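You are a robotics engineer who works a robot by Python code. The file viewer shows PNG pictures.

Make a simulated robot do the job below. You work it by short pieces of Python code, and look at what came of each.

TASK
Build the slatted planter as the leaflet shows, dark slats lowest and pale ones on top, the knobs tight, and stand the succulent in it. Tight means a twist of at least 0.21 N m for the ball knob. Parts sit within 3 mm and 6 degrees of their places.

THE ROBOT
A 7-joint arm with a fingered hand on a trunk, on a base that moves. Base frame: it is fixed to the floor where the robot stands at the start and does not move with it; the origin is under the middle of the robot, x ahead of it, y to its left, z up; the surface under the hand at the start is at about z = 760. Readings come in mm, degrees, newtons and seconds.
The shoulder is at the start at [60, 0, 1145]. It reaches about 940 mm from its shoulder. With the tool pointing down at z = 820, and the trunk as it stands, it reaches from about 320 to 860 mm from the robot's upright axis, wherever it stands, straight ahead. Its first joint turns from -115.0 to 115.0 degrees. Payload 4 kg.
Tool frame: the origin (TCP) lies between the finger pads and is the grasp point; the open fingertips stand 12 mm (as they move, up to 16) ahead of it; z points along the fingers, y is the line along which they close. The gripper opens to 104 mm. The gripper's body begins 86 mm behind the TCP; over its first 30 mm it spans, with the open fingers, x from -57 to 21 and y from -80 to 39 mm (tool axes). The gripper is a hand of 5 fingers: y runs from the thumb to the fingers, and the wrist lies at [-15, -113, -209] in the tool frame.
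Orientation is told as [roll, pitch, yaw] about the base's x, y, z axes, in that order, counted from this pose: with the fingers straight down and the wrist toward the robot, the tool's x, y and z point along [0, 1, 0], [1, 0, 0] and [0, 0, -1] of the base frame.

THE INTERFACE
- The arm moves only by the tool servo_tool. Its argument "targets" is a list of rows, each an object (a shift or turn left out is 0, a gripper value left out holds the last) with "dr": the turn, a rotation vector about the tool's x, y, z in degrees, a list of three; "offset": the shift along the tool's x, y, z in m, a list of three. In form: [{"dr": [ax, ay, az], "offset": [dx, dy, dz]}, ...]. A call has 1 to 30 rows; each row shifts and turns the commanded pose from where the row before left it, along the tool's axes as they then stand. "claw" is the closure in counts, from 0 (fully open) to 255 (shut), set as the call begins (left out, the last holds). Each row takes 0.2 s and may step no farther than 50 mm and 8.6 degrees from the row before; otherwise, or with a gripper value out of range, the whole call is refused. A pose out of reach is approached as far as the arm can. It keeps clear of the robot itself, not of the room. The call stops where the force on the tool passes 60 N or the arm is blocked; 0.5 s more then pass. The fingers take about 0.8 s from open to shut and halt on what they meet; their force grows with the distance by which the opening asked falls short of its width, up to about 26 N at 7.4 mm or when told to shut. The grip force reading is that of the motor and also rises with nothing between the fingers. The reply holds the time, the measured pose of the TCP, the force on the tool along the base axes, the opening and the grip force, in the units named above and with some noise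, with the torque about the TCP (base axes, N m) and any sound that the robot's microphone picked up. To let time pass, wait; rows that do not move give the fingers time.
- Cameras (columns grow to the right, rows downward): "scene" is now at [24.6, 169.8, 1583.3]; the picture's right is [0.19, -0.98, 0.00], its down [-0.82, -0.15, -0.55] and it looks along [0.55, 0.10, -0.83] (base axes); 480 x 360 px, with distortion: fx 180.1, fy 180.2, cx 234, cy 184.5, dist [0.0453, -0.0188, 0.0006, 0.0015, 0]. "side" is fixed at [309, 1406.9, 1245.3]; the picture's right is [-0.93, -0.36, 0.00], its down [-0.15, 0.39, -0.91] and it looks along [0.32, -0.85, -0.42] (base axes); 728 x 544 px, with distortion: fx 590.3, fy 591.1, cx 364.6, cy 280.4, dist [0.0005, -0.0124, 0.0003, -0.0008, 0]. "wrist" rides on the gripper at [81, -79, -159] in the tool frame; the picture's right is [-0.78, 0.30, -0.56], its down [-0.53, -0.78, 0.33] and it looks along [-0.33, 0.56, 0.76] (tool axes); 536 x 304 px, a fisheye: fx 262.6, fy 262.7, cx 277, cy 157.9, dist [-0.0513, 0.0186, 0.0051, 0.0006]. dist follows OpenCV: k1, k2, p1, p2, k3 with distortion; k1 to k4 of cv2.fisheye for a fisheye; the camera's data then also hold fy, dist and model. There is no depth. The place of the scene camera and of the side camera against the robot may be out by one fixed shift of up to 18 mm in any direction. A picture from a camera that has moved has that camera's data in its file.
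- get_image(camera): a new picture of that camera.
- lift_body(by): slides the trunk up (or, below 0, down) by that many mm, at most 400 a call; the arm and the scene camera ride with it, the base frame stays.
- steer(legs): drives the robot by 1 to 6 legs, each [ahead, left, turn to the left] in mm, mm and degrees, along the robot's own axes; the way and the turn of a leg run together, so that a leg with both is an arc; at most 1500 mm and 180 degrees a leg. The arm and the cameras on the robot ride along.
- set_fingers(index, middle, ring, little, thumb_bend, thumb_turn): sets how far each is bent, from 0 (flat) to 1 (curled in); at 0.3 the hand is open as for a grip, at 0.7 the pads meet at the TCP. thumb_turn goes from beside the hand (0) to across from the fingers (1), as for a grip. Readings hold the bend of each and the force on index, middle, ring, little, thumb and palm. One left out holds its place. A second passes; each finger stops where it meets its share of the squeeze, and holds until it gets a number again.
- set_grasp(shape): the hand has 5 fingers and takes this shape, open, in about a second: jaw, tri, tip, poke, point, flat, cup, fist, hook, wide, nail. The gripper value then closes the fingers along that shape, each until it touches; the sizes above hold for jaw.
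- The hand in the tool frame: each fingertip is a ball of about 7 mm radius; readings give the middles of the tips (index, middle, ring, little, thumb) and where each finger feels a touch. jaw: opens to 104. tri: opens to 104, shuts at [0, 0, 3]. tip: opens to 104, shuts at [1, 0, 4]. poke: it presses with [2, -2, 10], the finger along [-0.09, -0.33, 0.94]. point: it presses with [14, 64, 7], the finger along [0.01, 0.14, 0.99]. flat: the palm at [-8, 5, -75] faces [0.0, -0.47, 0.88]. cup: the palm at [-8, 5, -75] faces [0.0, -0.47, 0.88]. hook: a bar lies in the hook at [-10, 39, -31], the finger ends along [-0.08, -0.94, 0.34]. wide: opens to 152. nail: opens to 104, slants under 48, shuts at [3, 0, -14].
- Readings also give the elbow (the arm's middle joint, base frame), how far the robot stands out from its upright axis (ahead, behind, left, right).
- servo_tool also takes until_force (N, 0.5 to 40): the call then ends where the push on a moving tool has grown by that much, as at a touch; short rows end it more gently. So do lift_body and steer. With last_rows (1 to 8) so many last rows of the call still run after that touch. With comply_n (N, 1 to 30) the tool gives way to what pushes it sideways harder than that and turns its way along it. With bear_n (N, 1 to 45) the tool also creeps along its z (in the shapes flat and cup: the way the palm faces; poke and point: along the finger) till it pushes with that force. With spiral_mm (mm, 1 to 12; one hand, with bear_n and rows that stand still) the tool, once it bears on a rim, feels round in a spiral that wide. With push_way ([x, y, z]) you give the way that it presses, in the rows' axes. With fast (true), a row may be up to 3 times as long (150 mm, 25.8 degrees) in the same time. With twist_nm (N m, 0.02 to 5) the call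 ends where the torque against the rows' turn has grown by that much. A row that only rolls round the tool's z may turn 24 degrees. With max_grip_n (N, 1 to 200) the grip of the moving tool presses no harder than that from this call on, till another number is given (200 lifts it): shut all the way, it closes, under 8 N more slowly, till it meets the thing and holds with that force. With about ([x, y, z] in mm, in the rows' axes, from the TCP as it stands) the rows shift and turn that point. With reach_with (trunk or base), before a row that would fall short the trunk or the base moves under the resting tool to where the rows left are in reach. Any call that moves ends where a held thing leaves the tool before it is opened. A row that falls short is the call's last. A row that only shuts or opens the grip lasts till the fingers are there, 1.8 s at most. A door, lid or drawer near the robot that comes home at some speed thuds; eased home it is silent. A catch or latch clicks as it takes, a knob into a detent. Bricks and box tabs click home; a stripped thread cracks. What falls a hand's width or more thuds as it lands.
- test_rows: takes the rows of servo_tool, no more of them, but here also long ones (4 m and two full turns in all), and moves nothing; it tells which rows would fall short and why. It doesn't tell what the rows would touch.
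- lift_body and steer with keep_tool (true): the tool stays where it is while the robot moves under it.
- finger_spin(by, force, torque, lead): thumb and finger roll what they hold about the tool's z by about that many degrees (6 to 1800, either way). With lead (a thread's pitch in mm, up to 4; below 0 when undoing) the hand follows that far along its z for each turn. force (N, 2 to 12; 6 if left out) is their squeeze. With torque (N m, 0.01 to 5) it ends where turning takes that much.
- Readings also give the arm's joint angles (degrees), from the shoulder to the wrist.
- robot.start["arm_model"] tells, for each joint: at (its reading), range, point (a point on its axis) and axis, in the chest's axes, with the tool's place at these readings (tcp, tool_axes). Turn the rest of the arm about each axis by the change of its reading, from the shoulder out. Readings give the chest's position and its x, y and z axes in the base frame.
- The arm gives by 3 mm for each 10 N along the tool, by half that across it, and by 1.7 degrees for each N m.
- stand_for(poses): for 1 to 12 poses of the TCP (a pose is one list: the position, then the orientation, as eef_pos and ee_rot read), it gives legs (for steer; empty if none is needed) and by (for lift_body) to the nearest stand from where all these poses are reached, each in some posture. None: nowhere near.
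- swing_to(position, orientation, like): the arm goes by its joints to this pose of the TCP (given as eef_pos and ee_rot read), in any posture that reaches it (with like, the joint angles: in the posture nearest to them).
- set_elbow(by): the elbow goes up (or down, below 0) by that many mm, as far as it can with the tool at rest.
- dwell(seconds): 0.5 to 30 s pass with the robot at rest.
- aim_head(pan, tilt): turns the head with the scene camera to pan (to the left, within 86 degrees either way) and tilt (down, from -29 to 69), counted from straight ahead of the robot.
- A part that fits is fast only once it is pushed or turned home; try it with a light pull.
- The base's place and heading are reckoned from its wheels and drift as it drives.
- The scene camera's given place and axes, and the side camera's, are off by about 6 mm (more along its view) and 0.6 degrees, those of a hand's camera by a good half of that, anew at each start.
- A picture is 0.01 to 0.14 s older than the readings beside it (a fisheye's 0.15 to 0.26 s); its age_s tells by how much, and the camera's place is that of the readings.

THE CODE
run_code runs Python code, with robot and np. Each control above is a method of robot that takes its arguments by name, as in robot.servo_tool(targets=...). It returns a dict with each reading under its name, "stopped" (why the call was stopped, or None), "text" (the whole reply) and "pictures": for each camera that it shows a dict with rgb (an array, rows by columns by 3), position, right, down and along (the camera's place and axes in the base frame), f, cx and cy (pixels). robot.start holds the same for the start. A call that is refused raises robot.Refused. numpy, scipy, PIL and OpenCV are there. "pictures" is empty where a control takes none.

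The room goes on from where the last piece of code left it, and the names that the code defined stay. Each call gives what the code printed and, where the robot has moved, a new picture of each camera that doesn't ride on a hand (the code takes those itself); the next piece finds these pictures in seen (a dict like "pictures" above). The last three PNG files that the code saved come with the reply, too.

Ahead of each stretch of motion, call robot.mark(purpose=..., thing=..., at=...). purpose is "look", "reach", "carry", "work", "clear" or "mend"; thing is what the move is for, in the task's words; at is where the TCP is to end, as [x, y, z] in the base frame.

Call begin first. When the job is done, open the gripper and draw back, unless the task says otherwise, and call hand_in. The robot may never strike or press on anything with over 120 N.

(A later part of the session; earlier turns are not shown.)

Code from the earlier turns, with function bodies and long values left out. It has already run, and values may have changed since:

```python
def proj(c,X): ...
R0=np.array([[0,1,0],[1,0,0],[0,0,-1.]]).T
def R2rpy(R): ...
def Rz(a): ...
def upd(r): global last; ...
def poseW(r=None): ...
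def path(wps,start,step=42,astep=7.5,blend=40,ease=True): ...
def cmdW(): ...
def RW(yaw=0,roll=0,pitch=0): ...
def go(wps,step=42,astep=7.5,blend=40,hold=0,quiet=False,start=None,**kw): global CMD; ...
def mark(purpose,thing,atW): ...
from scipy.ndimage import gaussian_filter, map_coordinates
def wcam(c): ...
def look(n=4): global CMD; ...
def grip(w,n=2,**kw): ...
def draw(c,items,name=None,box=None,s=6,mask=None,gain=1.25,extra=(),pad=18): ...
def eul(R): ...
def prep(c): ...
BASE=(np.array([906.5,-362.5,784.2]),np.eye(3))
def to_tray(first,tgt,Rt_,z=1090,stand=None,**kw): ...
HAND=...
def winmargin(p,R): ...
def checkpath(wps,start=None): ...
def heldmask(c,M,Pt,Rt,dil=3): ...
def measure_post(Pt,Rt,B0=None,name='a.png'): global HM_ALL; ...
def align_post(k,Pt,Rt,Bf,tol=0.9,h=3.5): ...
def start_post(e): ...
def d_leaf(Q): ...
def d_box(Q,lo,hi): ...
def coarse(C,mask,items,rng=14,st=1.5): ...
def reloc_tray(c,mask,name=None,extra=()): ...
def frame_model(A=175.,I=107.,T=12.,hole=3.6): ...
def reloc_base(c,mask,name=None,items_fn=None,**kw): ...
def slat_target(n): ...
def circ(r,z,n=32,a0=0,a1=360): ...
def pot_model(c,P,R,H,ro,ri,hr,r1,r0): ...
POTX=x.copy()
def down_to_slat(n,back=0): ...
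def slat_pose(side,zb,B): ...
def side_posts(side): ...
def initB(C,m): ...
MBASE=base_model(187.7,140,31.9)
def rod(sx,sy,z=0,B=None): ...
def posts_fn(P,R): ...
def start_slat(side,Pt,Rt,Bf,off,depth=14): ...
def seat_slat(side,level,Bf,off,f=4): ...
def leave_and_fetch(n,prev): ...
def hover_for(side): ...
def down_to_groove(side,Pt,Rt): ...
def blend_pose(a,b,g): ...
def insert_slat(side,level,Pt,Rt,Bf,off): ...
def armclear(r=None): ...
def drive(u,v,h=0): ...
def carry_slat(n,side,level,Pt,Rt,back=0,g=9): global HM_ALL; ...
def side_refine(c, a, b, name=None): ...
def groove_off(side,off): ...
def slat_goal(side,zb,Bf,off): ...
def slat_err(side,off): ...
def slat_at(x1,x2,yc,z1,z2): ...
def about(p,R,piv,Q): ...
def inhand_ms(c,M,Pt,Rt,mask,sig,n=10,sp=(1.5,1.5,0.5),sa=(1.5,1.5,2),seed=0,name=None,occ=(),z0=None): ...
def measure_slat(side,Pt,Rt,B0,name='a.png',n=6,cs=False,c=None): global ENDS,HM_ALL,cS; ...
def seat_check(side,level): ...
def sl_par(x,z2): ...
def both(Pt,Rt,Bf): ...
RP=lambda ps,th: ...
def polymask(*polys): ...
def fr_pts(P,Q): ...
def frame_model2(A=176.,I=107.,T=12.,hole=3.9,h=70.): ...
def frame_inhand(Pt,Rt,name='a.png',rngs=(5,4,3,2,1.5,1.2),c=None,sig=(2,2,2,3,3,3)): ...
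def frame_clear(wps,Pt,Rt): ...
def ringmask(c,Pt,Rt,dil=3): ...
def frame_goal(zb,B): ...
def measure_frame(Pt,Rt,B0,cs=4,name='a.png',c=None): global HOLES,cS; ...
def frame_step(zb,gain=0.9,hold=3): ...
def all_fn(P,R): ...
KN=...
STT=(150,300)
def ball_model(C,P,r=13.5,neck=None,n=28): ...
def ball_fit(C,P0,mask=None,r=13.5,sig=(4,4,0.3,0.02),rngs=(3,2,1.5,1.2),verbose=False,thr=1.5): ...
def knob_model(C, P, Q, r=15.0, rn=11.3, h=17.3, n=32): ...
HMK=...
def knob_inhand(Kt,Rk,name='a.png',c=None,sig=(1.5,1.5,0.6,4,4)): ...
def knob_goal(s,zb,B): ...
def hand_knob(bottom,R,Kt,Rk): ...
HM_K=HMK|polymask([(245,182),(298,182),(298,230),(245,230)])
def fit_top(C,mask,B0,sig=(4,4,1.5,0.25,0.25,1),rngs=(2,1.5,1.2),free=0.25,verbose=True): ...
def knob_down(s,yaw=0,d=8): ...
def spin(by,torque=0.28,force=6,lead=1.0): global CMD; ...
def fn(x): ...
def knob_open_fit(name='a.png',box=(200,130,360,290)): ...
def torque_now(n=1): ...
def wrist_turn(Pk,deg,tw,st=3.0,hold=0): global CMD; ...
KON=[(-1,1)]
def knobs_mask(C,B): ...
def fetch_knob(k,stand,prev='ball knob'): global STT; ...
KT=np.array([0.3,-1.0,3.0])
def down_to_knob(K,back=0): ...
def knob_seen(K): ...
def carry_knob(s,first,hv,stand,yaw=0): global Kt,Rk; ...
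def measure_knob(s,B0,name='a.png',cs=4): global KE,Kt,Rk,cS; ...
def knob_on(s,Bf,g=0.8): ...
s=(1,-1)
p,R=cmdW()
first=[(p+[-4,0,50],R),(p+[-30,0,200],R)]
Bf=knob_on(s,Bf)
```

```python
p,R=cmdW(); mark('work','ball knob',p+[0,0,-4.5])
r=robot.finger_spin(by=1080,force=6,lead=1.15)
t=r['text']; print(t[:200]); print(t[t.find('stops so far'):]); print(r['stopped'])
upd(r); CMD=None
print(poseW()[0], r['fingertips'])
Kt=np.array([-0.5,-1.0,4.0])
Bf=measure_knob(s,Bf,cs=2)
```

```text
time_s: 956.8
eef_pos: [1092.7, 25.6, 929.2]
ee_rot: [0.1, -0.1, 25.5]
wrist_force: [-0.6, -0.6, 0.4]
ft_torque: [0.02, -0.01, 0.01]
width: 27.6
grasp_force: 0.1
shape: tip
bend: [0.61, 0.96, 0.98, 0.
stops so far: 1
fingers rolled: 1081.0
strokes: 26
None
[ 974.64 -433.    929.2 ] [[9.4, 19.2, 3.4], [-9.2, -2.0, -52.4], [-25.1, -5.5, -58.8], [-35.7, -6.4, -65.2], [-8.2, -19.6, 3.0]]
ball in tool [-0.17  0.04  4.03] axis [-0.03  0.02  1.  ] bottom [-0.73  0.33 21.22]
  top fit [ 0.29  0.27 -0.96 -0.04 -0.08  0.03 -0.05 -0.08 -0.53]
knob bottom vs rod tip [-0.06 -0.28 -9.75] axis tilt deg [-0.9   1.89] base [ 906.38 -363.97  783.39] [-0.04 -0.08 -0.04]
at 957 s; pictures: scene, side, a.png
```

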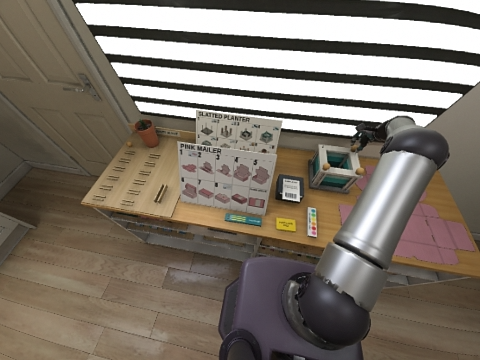

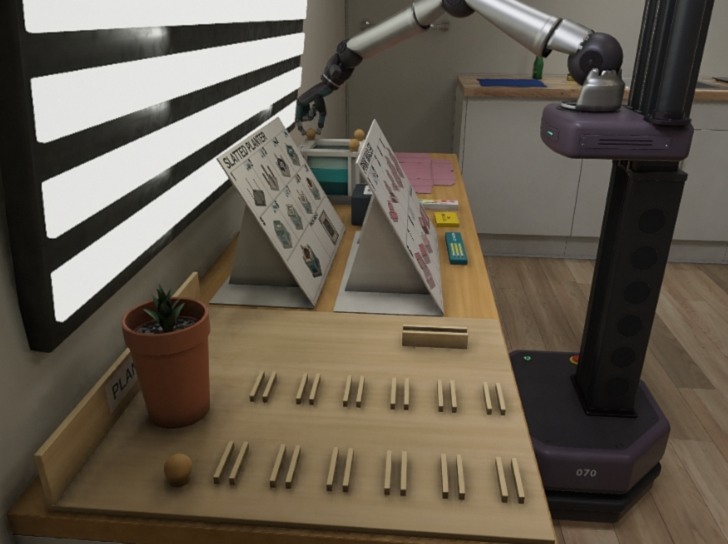

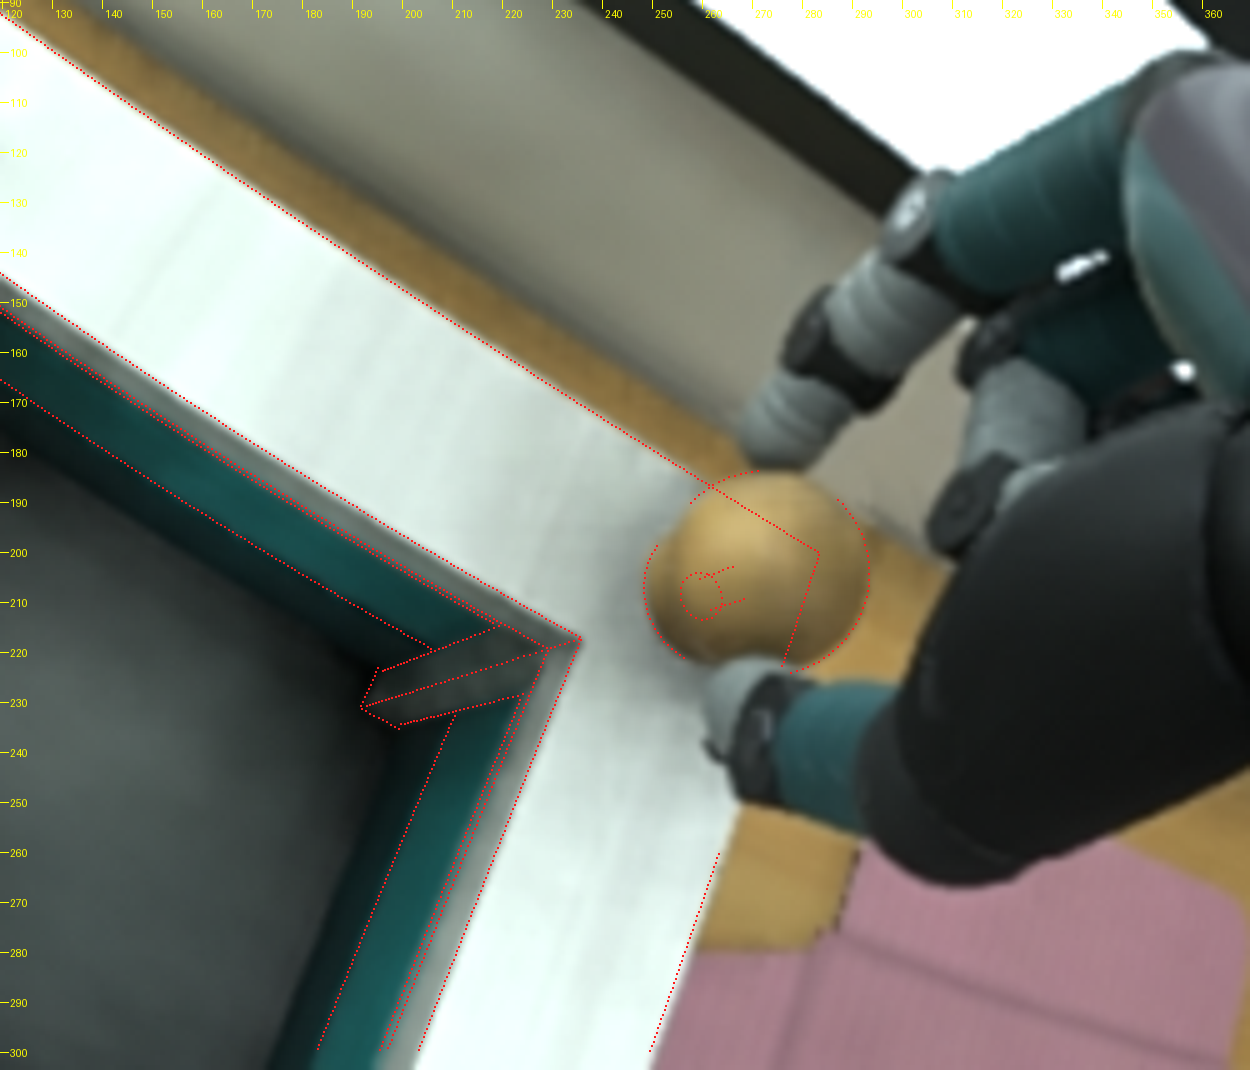

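```python
r=robot.finger_spin(by=420,force=6,lead=1.15)
t=r['text']; print(t[:200]); print(t[t.find('stops so far'):]); print(r['stopped'])
upd(r); CMD=None
print(poseW()[0], r['fingertips'])
Bf=measure_knob(s,Bf,cs=2)
Pk=rod(s[0],s[1],138.3,Bf); p,R=cmdW(); print('ball in tool now',R.T@(Pk-p))
```

```text
time_s: 985.4
eef_pos: [1092.2, 26.2, 927.8]
ee_rot: [0.1, -0.1, 25.5]
wrist_force: [-0.6, 0.2, -0.3]
mean force: [-1.22, -0.61, 0.48]
ft_torque: [0.04, 0.02, -0.01]
width: 30.8
grasp_force: 0.0
shape
stops so far: 1
fingers rolled: 411.0
strokes: 13
stopped: it turns too hard, or the strokes slip, at about 0.18 N m
it turns too hard, or the strokes slip, at about 0.18 N m
[ 974.45 -432.24  927.8 ] [[4.9, 23.0, 3.8], [-9.0, -3.0, -51.6], [-25.1, -4.9, -58.9], [-36.7, -7.7, -64.7], [-5.6, -21.1, 2.6]]
ball in tool [-0.38  0.32  4.04] axis [-0.03  0.01  1.  ] bottom [-0.95  0.55 21.23]
  top fit [ 0.56  0.14  0.14  0.01 -0.02 -0.08 -0.05 -0.41 -0.52]
knob bottom vs rod tip [ -0.26  -0.24 -10.13] axis tilt deg [-0.76  1.93] base [ 905.94 -362.84  783.53] [ 0.01 -0.02 -0.13]
ball in tool now [-0.71  0.81  4.8 ]
at 985 s; pictures: scene, side, a.png
```

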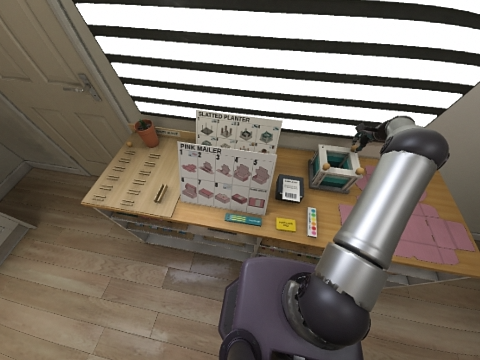

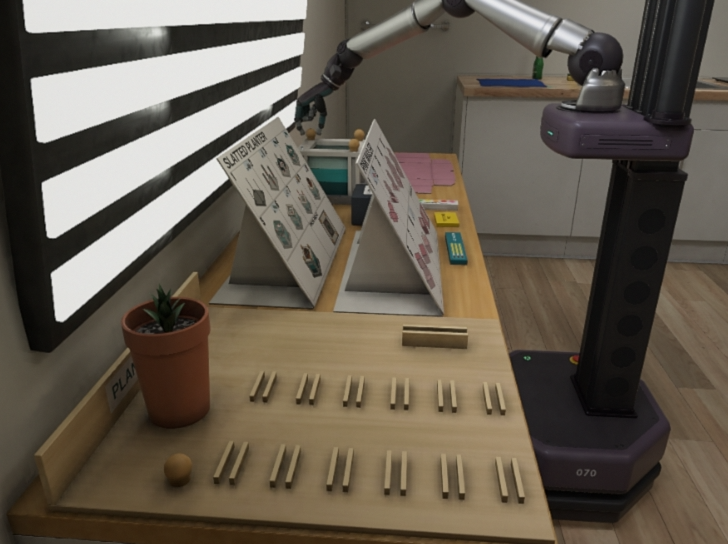

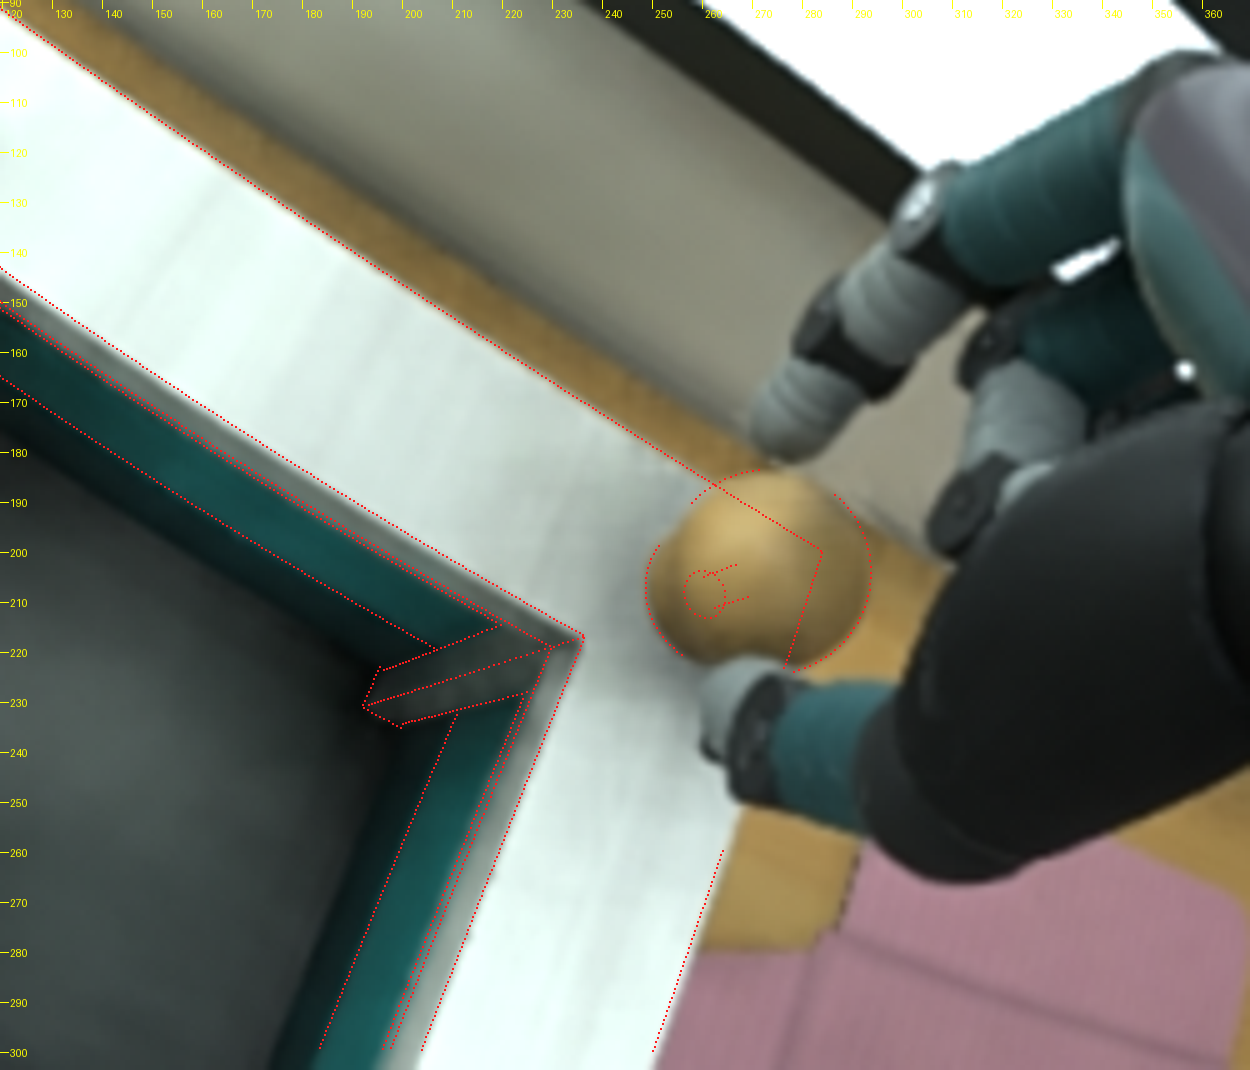

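```python
p,R=cmdW(); tg=Pk-R@np.array([0.3,-1,3.0]); print(tg-p)
mark('work','ball knob',tg)
r=go([(tg,R)],step=5,hold=0)
r=grip(None,2,max_grip_n=200); print(r['fingertips'])
assert 18<r['width']<24 and abs(r['fingertips'][0][0])<4
r=wrist_turn(Pk,42,0.27,hold=1)
```

```text
[ 1.81 -1.02 -1.8 ]
t 986.0 W [ 977.47 -434.03  925.6 ] [ 0.1  -0.1  -0.19] F [-1.04  0.83 -0.6 ] T [0.04 0.01 0.  ] w 31.6 g 0.0 ff [0.1, 0.0, 0.0, 0.0, 0.2, 0.0] STOP None
    ["joints allow a turn about the tool's z of: [90.0, -30.0]", 'stops so far: 1']
t 987.6 W [ 977.21 -434.34  926.1 ] [ 0.    0.   -0.19] F [-1.74 -0.61  0.3 ] T [-0.   -0.03 -0.06] w 20.3 g 25.5 ff [21.9, 0.0, 0.0, 0.1, 23.8, 0.1] STOP None
    ['mean force: [-0.88, -0.54, 0.38]', 'touch: [[0.1, 14.1, 4.2], -, -, -, [0.7, -14.7, 4.4]]', "joints allow a turn about the tool's z of: [90.0, -30.0]", 'stops so far: 1']
[[-0.1, 16.5, 4.1], [-8.1, -3.1, -56.1], [-24.8, -6.9, -63.7], [-36.0, -6.8, -67.9], [0.6, -19.9, 3.4]]
t 991.2 W [ 975.87 -434.81  926.  ] [  0.     0.   -35.29] F [-0.81  0.61  0.4 ] T [-0.03 -0.04  0.25] w 19.4 g 25.8 ff [26.3, 0.1, 0.1, 0.0, 26.1, 0.0] STOP stopped in row 13: the torque grew by the amount asked; the commanded pose is now the measured one
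    ['touch: [[1.8, 13.3, 3.6], -, -, -, [-2.5, -13.6, 2.3]]', "joints allow a turn about the tool's z of: [50.0, -70.0]", 'stops so far: 1', 'stopped in row 13: the torque grew by the amount asked; the commanded pose is now the measured one']
[[1.0, 15.9, 3.0], [-8.3, -1.4, -58.6], [-25.2, -3.5, -66.1], [-37.3, -5.0, -70.7], [-3.4, -18.9, 2.2]]
at 991 s; pictures: scene, side
```

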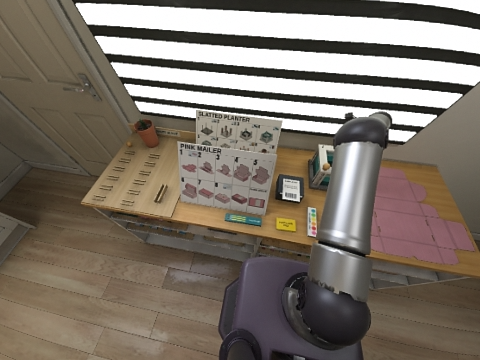

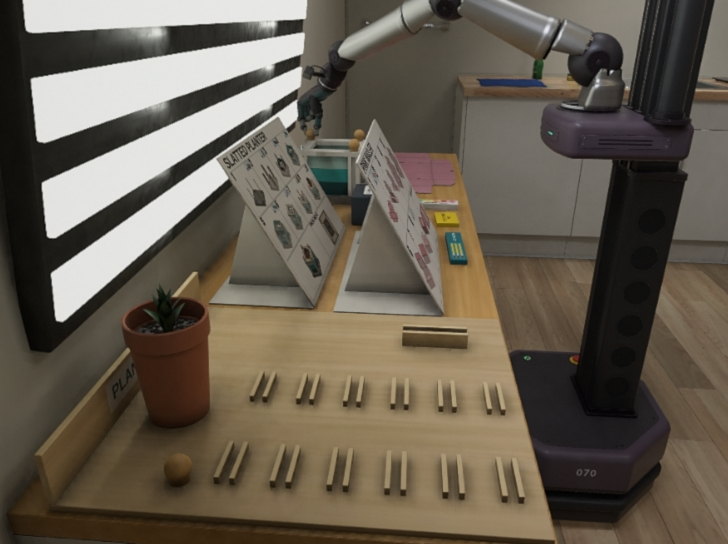

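```python
r=wrist_turn(Pk,7,0.06,st=2.0,hold=2)
c=look(8); C=prep(wcam(c)); mk=HM_K|knobs_mask(C,Bf)
B2=fit_top(C,mk,(Bf[0],Rz(eul(Bf[1])[2]))); print(B2[0],eul(B2[1]), Bf[0],eul(Bf[1]))
draw(C,[(MBASE,*B2)]+all_fn(*B2),'a.png',mask=HMK,pad=20)
```

```text
t 992.7 W [ 975.43 -435.04  926.4 ] [  0.1    0.   -40.39] F [-2.62 -1.52  0.3 ] T [-0.04 -0.01  0.31] w 19.4 g 26.4 ff [25.1, 0.0, 0.0, 0.0, 26.5, 0.0] STOP stopped in row 4: the torque grew by the amount asked; the commanded pose is now the measured one
    ['touch: [[1.4, 12.1, 4.4], -, -, -, [-0.6, -14.4, 2.5]]', "joints allow a turn about the tool's z of: [50.0, -70.0]", 'stops so far: 1', 'stopped in row 4: the torque grew by the amount asked; the commanded pose is now the measured one']
[[1.4, 15.9, 4.2], [-8.3, -1.4, -58.6], [-25.2, -3.5, -66.1], [-37.3, -5.0, -70.7], [-1.4, -18.1, 2.5]]
  top fit [-0.8  -1.51  1.04  0.05 -0.09  0.72 -0.1  -0.   -0.51]
[ 905.14 -364.34  784.57] [ 0.05 -0.09  0.59] [ 905.94 -362.84  783.53] [ 0.01 -0.02 -0.13]
at 993 s; pictures: scene, side, a.png
```

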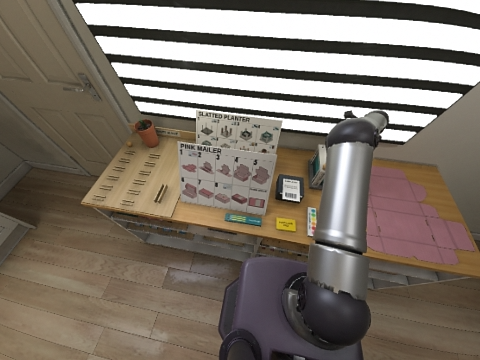

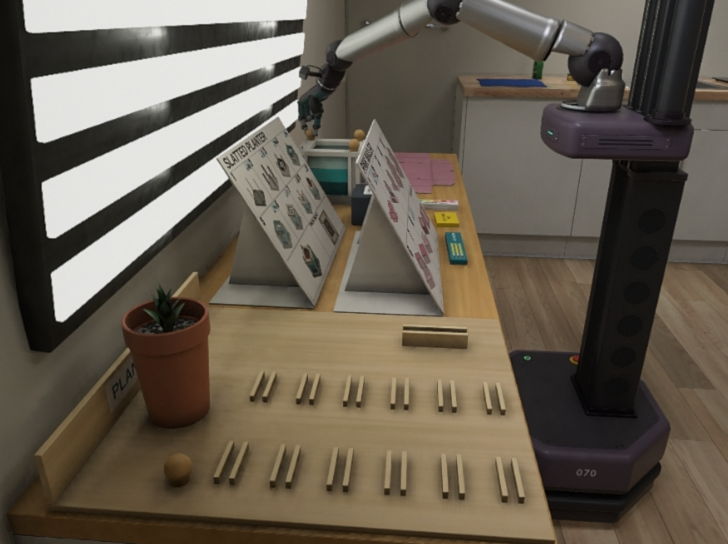

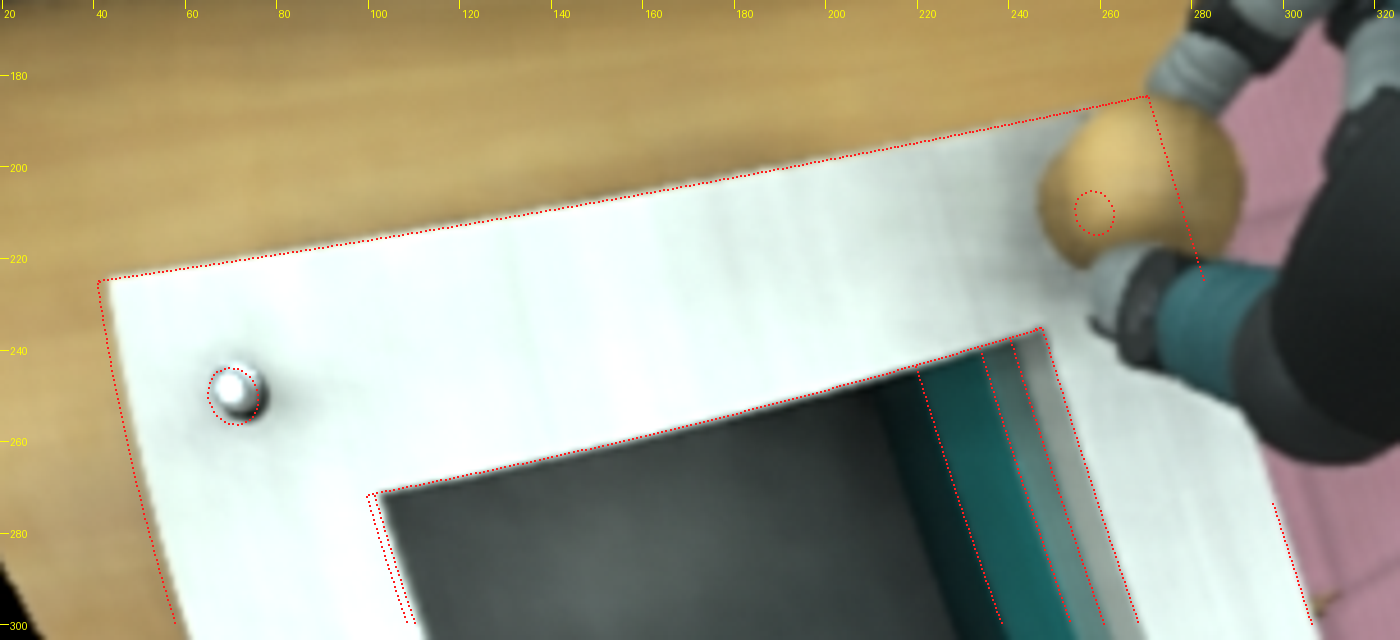

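```python
KON.append(s); print(HAND.round(0)); print(POTX)
def potclear(p,R,PC=np.array([968.8,666.6])):
    Q=p+HAND[:,:3]@R.T; rr=np.linalg.norm(Q[:,:2]-PC,axis=1)
    d=np.hypot(np.maximum(rr-50,0),np.maximum(Q[:,2]-912,0))-HAND[:,3]
    return round(float(d.min()),1), int(d.argmin())
for y in (0,10,20,30): print(y,potclear(np.array([922,788.5,791]),RW(y)),winmargin(np.array([922,788.5,791]),RW(y)))
```

```text
[[ -47.   17.  -83.   10.]
 [ -42.   22.  -50.    9.]
 [ -27.   27.  -42.    9.]
 [  10.   28.  -85.   12.]
 [ -12.   28.  -85.   12.]
 [   3.   38.  -38.    9.]
 [   0.   31.    3.    8.]
 [   0.  -32.    3.    8.]
 [   3.  -42.  -20.    9.]
 [   8.  -42.  -50.   13.]
 [   8.  -35.  -85.   16.]
 [ -42.  -20. -110.   16.]
 [   5.  -20. -115.   18.]
 [ -18.  -65. -140.   38.]
 [  81.  -79. -162.   26.]
 [  50.  -95. -185.   15.]
 [ -15. -113. -209.   50.]]
[968.83 666.56 137.82  45.86  45.86  27.31  46.3   37.9 ]
0 (20.6, 0) 113.64199999999983
10 (21.6, 0) 112.54460478365502
20 (24.8, 0) 111.78736489808648
30 (21.0, 11) 106.25456813566439
at 993 s; pictures: none, as the robot has not moved
```

```python
def fetch_knob2(k,stand,yw):
    global STT
    p,R=cmdW(); mark('clear','ball knob',[p[0],p[1],975]); grip(43,2,max_grip_n=9); p,R=cmdW()
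    mark('reach','ball knob',KN[k]-RW(yw)@KT); STT=stand; hv=np.array([min(KN[k][0]+10,880),KN[k][1]-10]); yaw=R2rpy(R)[2]
    first=[([p[0]-3,p[1],975],R),([885,-200,1080],RW(yaw*0.3))]; print(checkpath(first)); assert checkpath(first)>12
    r=to_tray(first,hv,RW(yw),z=1085); assert not r['stopped']; armclear()
    c=look(8); C=prep(wcam(c)); best=None
    for du in np.arange(-21,22,3.):
        for dv in np.arange(-21,22,3.):
            P=KN[k]+[du,dv,0.3]; uv=proj(C,P)[0]; rp=14.93*C['f']/np.linalg.norm(P-C['position']); t=np.linspace(0,2*np.pi,24,endpoint=False); dirs=np.c_[np.cos(t),np.sin(t)]
            f=lambda q:np.stack([map_coordinates(ch,[q[:,1],q[:,0]],order=1) for ch in C['sm']],1)
            a,b=f(uv+dirs*(rp-2)),f(uv+dirs*(rp+2)); sat=lambda v:(v[:,0]-v[:,2])/(v.sum(1)+10)
            sc=np.clip(sat(a)-sat(b),-0.06,0.06).mean()
            if best is None or sc>best[0]: best=(sc,P)
    P,_=ball_fit(C,best[1],r=14.93,sig=(3,3,0.05,0.02),rngs=(2.5,2,1.5,1.2)); print(k,P,P-KN[k],round(best[0],3))
    draw(C,[(ball_model(C,P,14.93),P,np.eye(3))],'b.png',box=(0,0,536,304),s=2)
    return P,c
K,cP4=fetch_knob2('k4',(225,440),15)
```

```text
t 994.2 W [ 975.96 -434.86  926.4 ] [  0.1    0.   -40.89] F [ 0.01 -0.45 -0.3 ] T [-0.02  0.01 -0.04] w 43.9 g 0.1 ff [0.1, 0.0, 0.0, 0.1, 0.1, 0.0] STOP None
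    ['mean force: [-0.3, -0.45, 0.21]', "joints allow a turn about the tool's z of: [50.0, -70.0]", 'stops so far: 1']
39.4
t 998.4 W [ 879.4   176.87 1084.5 ] [ 0.2  -0.2  14.71] F [ 0.   -0.22 -0.3 ] T [ 0.03 -0.01 -0.01] w 43.9 g 0.1 ff [0.0, 0.0, 0.1, 0.1, 0.1, 0.0] STOP None
    ["joints allow a turn about the tool's z of: [70.0, -90.0]", 'stops so far: 1']
leg [  2.6 604.6  -0. ] rob [219.13 441.23   0.61]
t 1002.4 W [ 877.37  786.73 1085.4 ] [ 0.1  -0.1  15.11] F [-0.    0.22 -0.2 ] T [ 0.    0.01 -0.05] w 43.9 g 0.0 ff [0.0, 0.1, 0.0, 0.1, 0.0, 0.0] STOP None
    ['stops so far: 1']
  elbow [ 453.94  620.45 1390.5 ] forearm axis to leaflets 453 478 joints [-45.7, 45.5, -27.7, 64.4, 14.9, 37.5, 8.5]
k4 [916.13 793.78 787.5 ] [-5.87  5.28  0.3 ] 0.059
at 1003 s; pictures: scene, side, b.png
```

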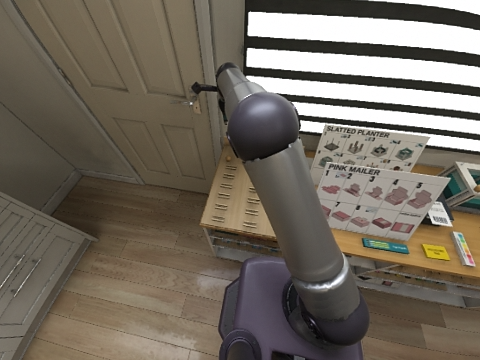

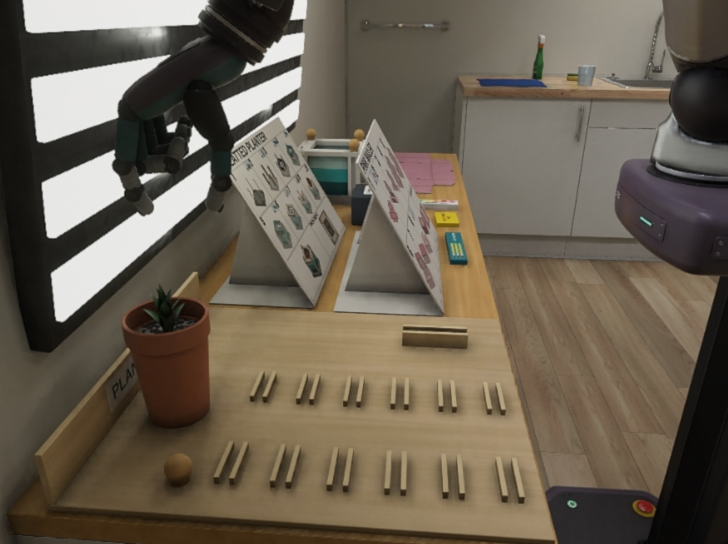

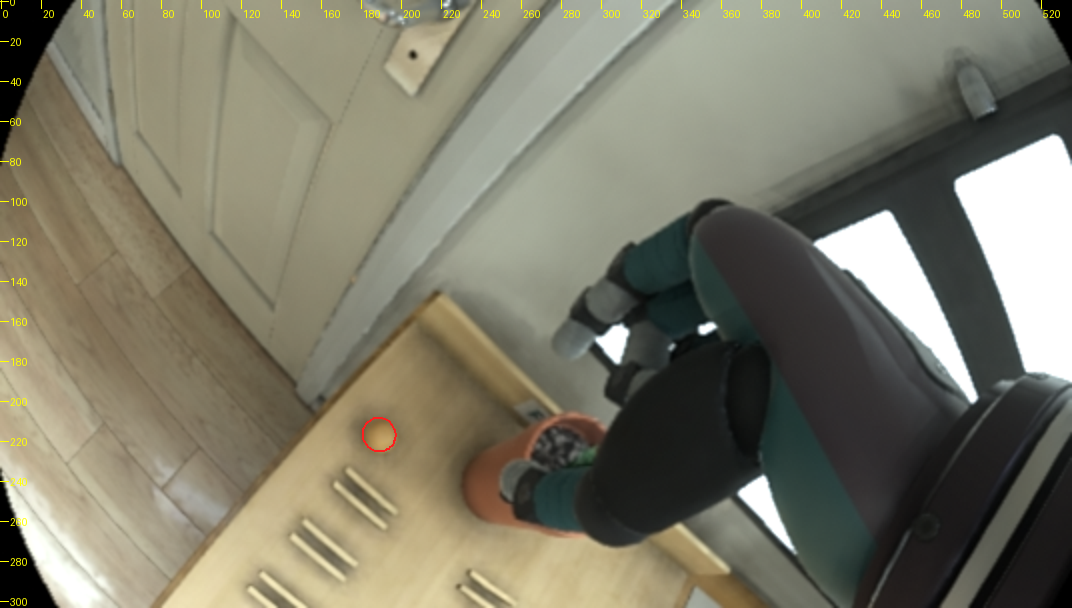

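```python
R=RW(15); tg=K-R@KT; PC=np.array([968.8,666.6])+(K-KN['k4'])[:2]
wps=[(tg+[-14,3,150],R),(tg+[0,0,32],R),(tg,R)]
print(min(potclear(*q,PC=PC) for q in path(wps,cmdW(),15,3,18)), checkpath(wps))
assert min(potclear(*q,PC=PC) for q in path(wps,cmdW(),15,3,18))[0]>12
mark('reach','ball knob',tg)
r=go(wps,step=40,blend=18,hold=2); assert not r['stopped']; armclear()
Kt=knob_seen(K); Rk=R0.T
```

```text
(22.7, 0) 111.0
t 1005.9 W [916.68 793.01 790.6 ] [ 0.1  -0.1  15.11] F [-0.4  -0.14 -0.4 ] T [-0.   -0.01 -0.01] w 43.9 g 0.1 ff [0.0, 0.0, 0.0, 0.1, 0.0, 0.0] STOP None
    ['mean force: [0.01, 0.01, 0.06]', "joints allow a turn about the tool's z of: [60.0, -70.0]", 'stops so far: 1']
  elbow [ 543.76  660.92 1216.2 ] forearm axis to leaflets 350 387 joints [-38.7, 78.3, -20.4, 53.0, 17.6, 15.3, 10.6]
ball [916.64 793.73 787.49] in tool [-0.83 -1.53  2.81]
at 1006 s; pictures: scene, side, a.png
```

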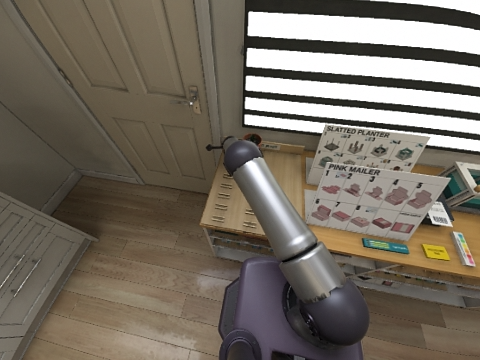

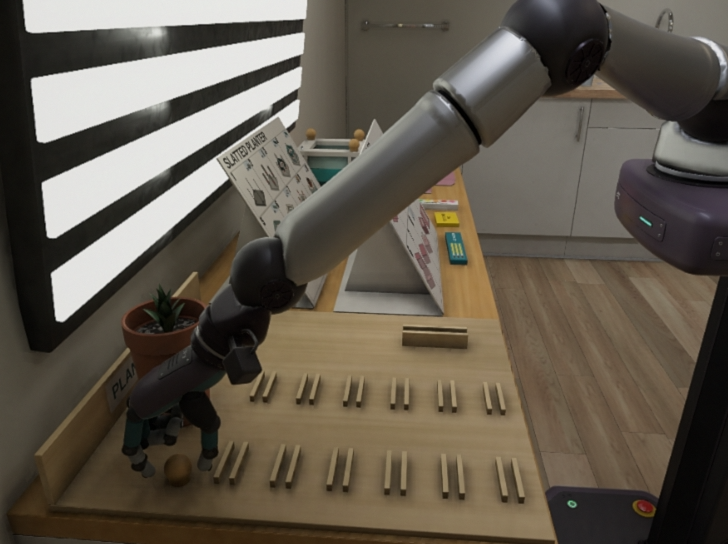

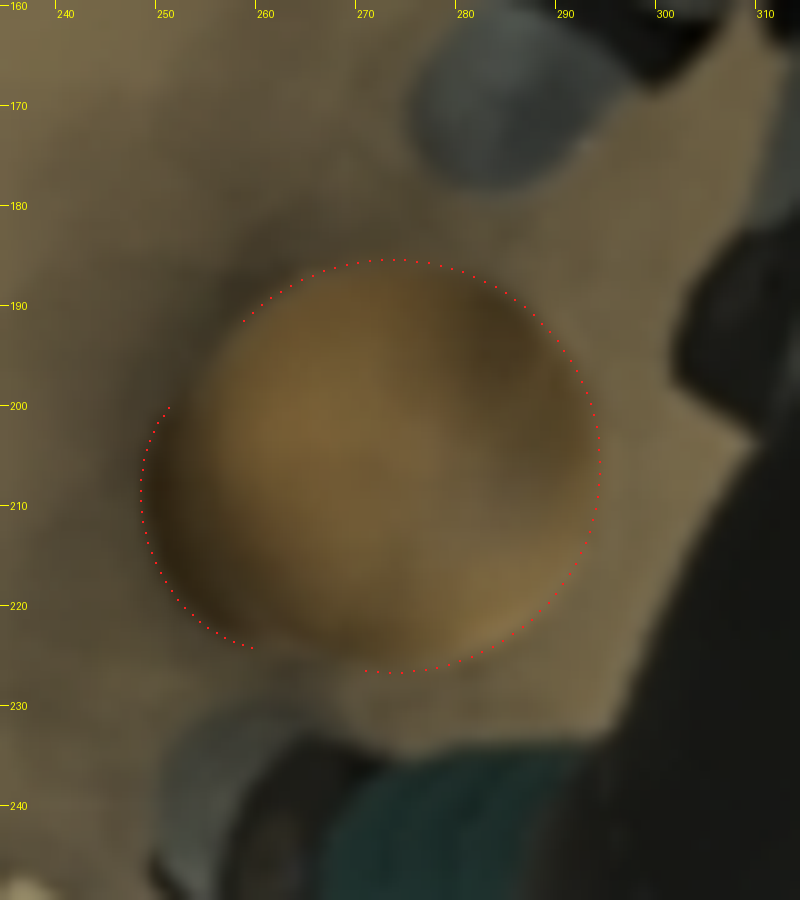

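```python
s=(1,1)
p,R=cmdW(); first=[(p+[-2,1,50],R),(p+[-14,2,200],R),(np.array([905,620,1085.]),RW(8))]
print(min(potclear(*q,PC=PC) for q in path(first,cmdW(),15,3,50)), checkpath(first))
carry_knob(s,first,(925,-295),(222,-150),0)
```

```text
(23.9, 0) 89.5
t 1008.0 W [916.86 792.93 790.7 ] [ 0.1  -0.1  15.11] F [ 0.27 -0.13  0.1 ] T [ 0.02 -0.01  0.04] w 25.0 g 9.1 ff [7.1, 0.1, 0.0, 0.0, 7.0, 0.0] STOP None
    ['mean force: [0.04, -0.12, 0.2]', 'touch: [[-0.1, 12.8, 3.5], -, -, -, [0.2, -13.9, 5.0]]', "joints allow a turn about the tool's z of: [60.0, -70.0]", 'stops so far: 1']
ball in tool [-0.16 -0.8   2.84] axis [0. 0. 1.] bottom [-0.12 -0.73 20.04]
t 1012.5 W [ 921.38  292.28 1085.3 ] [-0.3   0.1  -0.19] F [ 0.18 -0.31 -0.4 ] T [-0.01  0.    0.  ] w 24.7 g 8.8 ff [7.0, 0.1, 0.1, 0.0, 7.1, 0.0] STOP None
    ['touch: [[0.0, 13.1, 3.7], -, -, -, [-1.4, -14.2, 2.8]]', "joints allow a turn about the tool's z of: [110.0, -70.0]", 'stops so far: 1']
leg [  -0.3 -591.3   -0.6] rob [ 222.99 -153.53   -0.29]
t 1016.0 W [ 921.58 -309.15 1086.2 ] [-0.3   0.1  -0.89] F [-0.01  0.89 -0.6 ] T [0.03 0.01 0.  ] w 24.7 g 8.8 ff [7.0, 0.0, 0.0, 0.0, 7.1, 0.1] STOP None
    ['touch: [[-0.1, 12.6, 3.8], -, -, -, [-1.3, -14.2, 2.6]]', 'stops so far: 1']
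  elbow [ 500.39 -189.1  1411.  ] forearm axis to leaflets 375 371 joints [9.7, 39.8, -13.3, 70.7, 30.7, 37.6, -35.8]
ball in tool [-0.57 -0.26  2.8 ] axis [-0.02  0.    1.  ] bottom [-0.9  -0.23 19.99]
coarse [6.  1.5]
  top fit [-0.43  0.83  0.55 -0.01 -0.    0.45  0.15 -0.13 -0.27]
  reloc shift [-5.57 -2.33] turn -0.45 rob [ 219.06 -150.47   -0.74]
at 1016 s; pictures: scene, side, c.png
```

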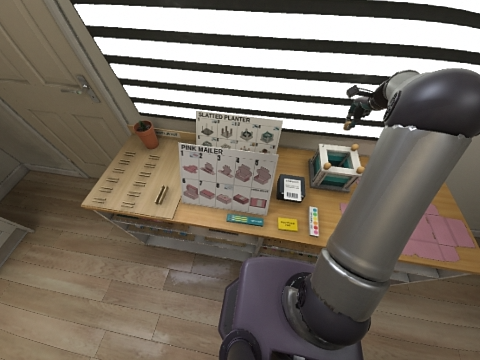

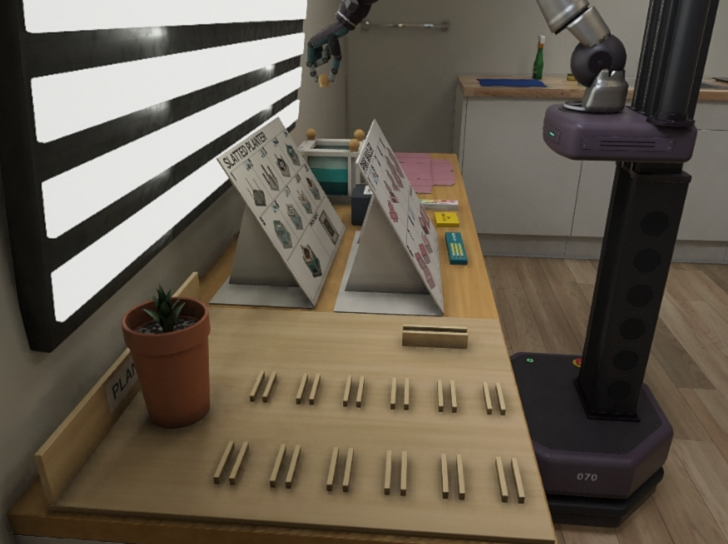

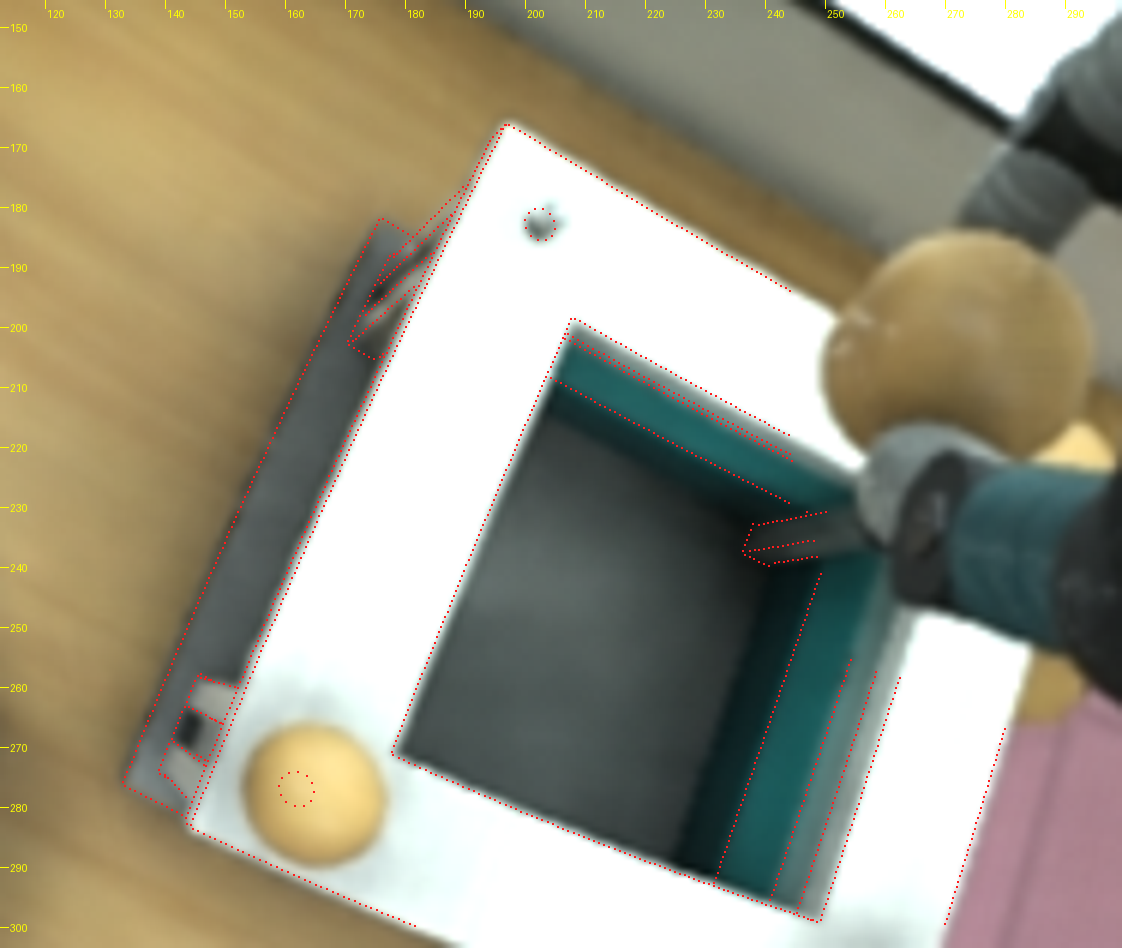

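```python
Bf=knob_down(s,0); armclear()
```

```text
t 1018.3 W [ 976.5  -291.48  944.7 ] [-0.1   0.    0.16] F [-0.22 -0.45 -0.9 ] T [ 0.02  0.01 -0.04] w 24.6 g 8.7 ff [7.0, 0.0, 0.1, 0.0, 7.2, 0.0] STOP None
    ['mean force: [0.18, 0.09, -0.49]', 'touch: [[0.3, 12.9, 3.6], -, -, -, [-0.8, -13.6, 2.6]]', "joints allow a turn about the tool's z of: [90.0, -60.0]", 'stops so far: 1']
ball in tool [-0.59 -0.05  2.79] axis [-0.02 -0.02  1.  ] bottom [-0.94 -0.38 19.99]
  top fit [-0.22  0.27  0.86 -0.13 -0.19  0.09  0.02  0.05 -0.23]
knob bottom vs rod tip [-0.34 -0.    8.68] axis tilt deg [1.25 1.13] base [ 907.28 -364.23  785.06] [-0.13 -0.19  0.09]
  elbow [ 572.04 -209.51 1330.5 ] forearm axis to leaflets 281 269 joints [10.6, 58.5, -7.5, 61.3, 32.5, 27.3, -38.1]
at 1018 s; pictures: scene, side, a.png
```

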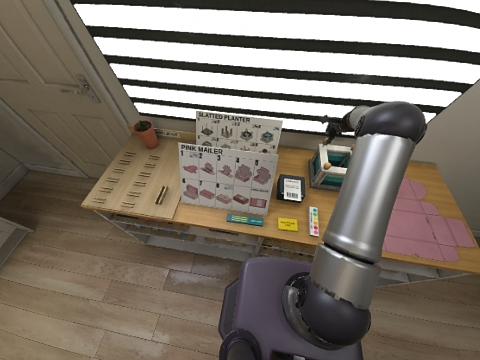

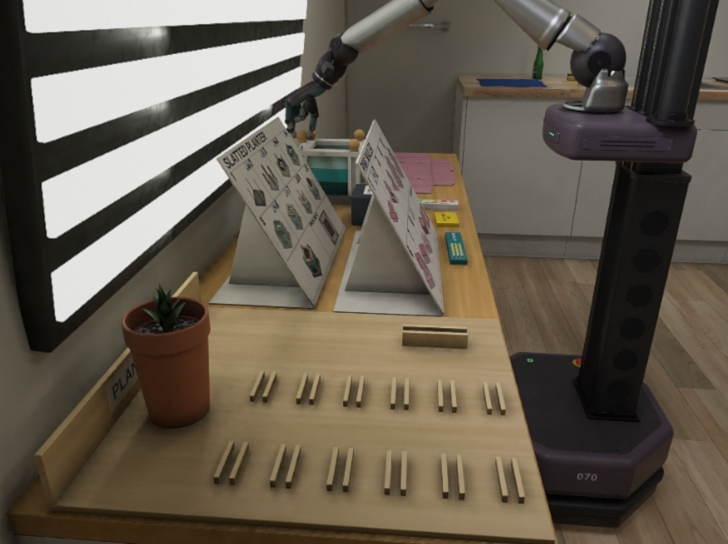

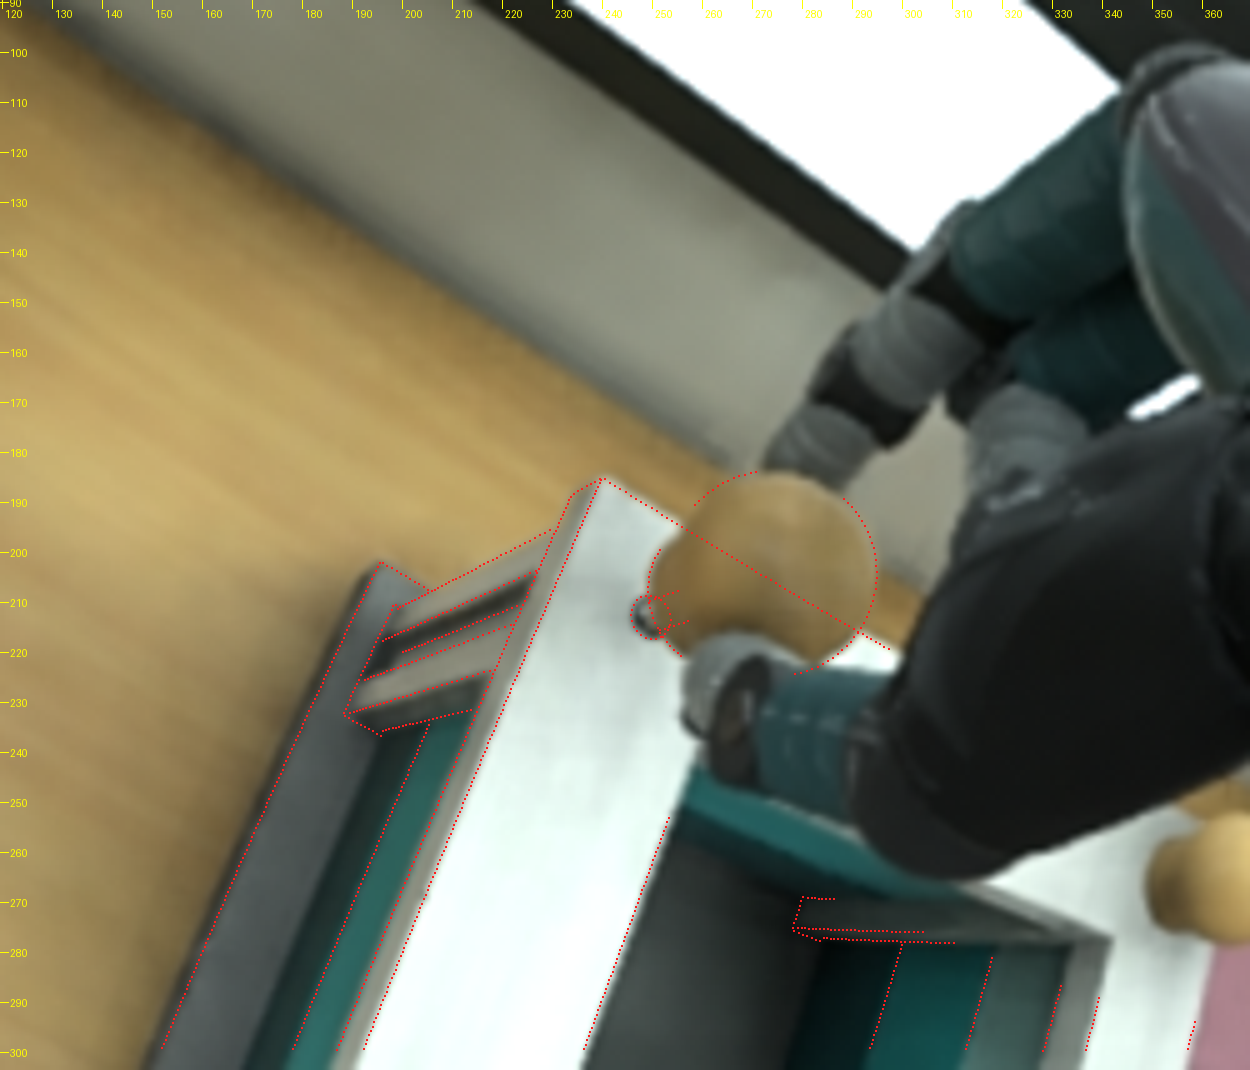

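```python
Bf=knob_on(s,Bf)
```

```text
t 1021.0 W [ 977.67 -292.94  929.4 ] [-0.1   0.    0.16] F [-0.08 -1.52 -0.8 ] T [-0.01 -0.04 -0.04] w 23.3 g 9.1 ff [6.9, 0.1, 0.1, 0.0, 6.5, 0.0] STOP stopped in row 11: the force on the tool changed by as much as was asked; the commanded pose now lies on the row's line, as far along as the tool got
    ['touch: [[0.9, 13.1, 3.8], -, -, -, [-0.1, -13.8, 2.7]]', "joints allow a turn about the tool's z of: [90.0, -60.0]", 'stops so far: 1', "stopped in row 11: the force on the tool changed by as much as was asked; the commanded pose now lies on the row's line, as far along as the tool got"]
ball in tool [ 0.07 -0.59  2.83] axis [-0.03 -0.01  1.  ] bottom [-0.4  -0.77 20.03]
  top fit [ 1.13 -0.42 -0.59 -0.09 -0.14 -0.02  0.01  0.03 -0.29]
knob bottom vs rod tip [ 0.65 -0.48 -6.95] axis tilt deg [0.67 1.52] base [ 906.41 -362.64  784.48] [-0.09 -0.14  0.07]
at 1021 s; pictures: scene, side, a.png
```

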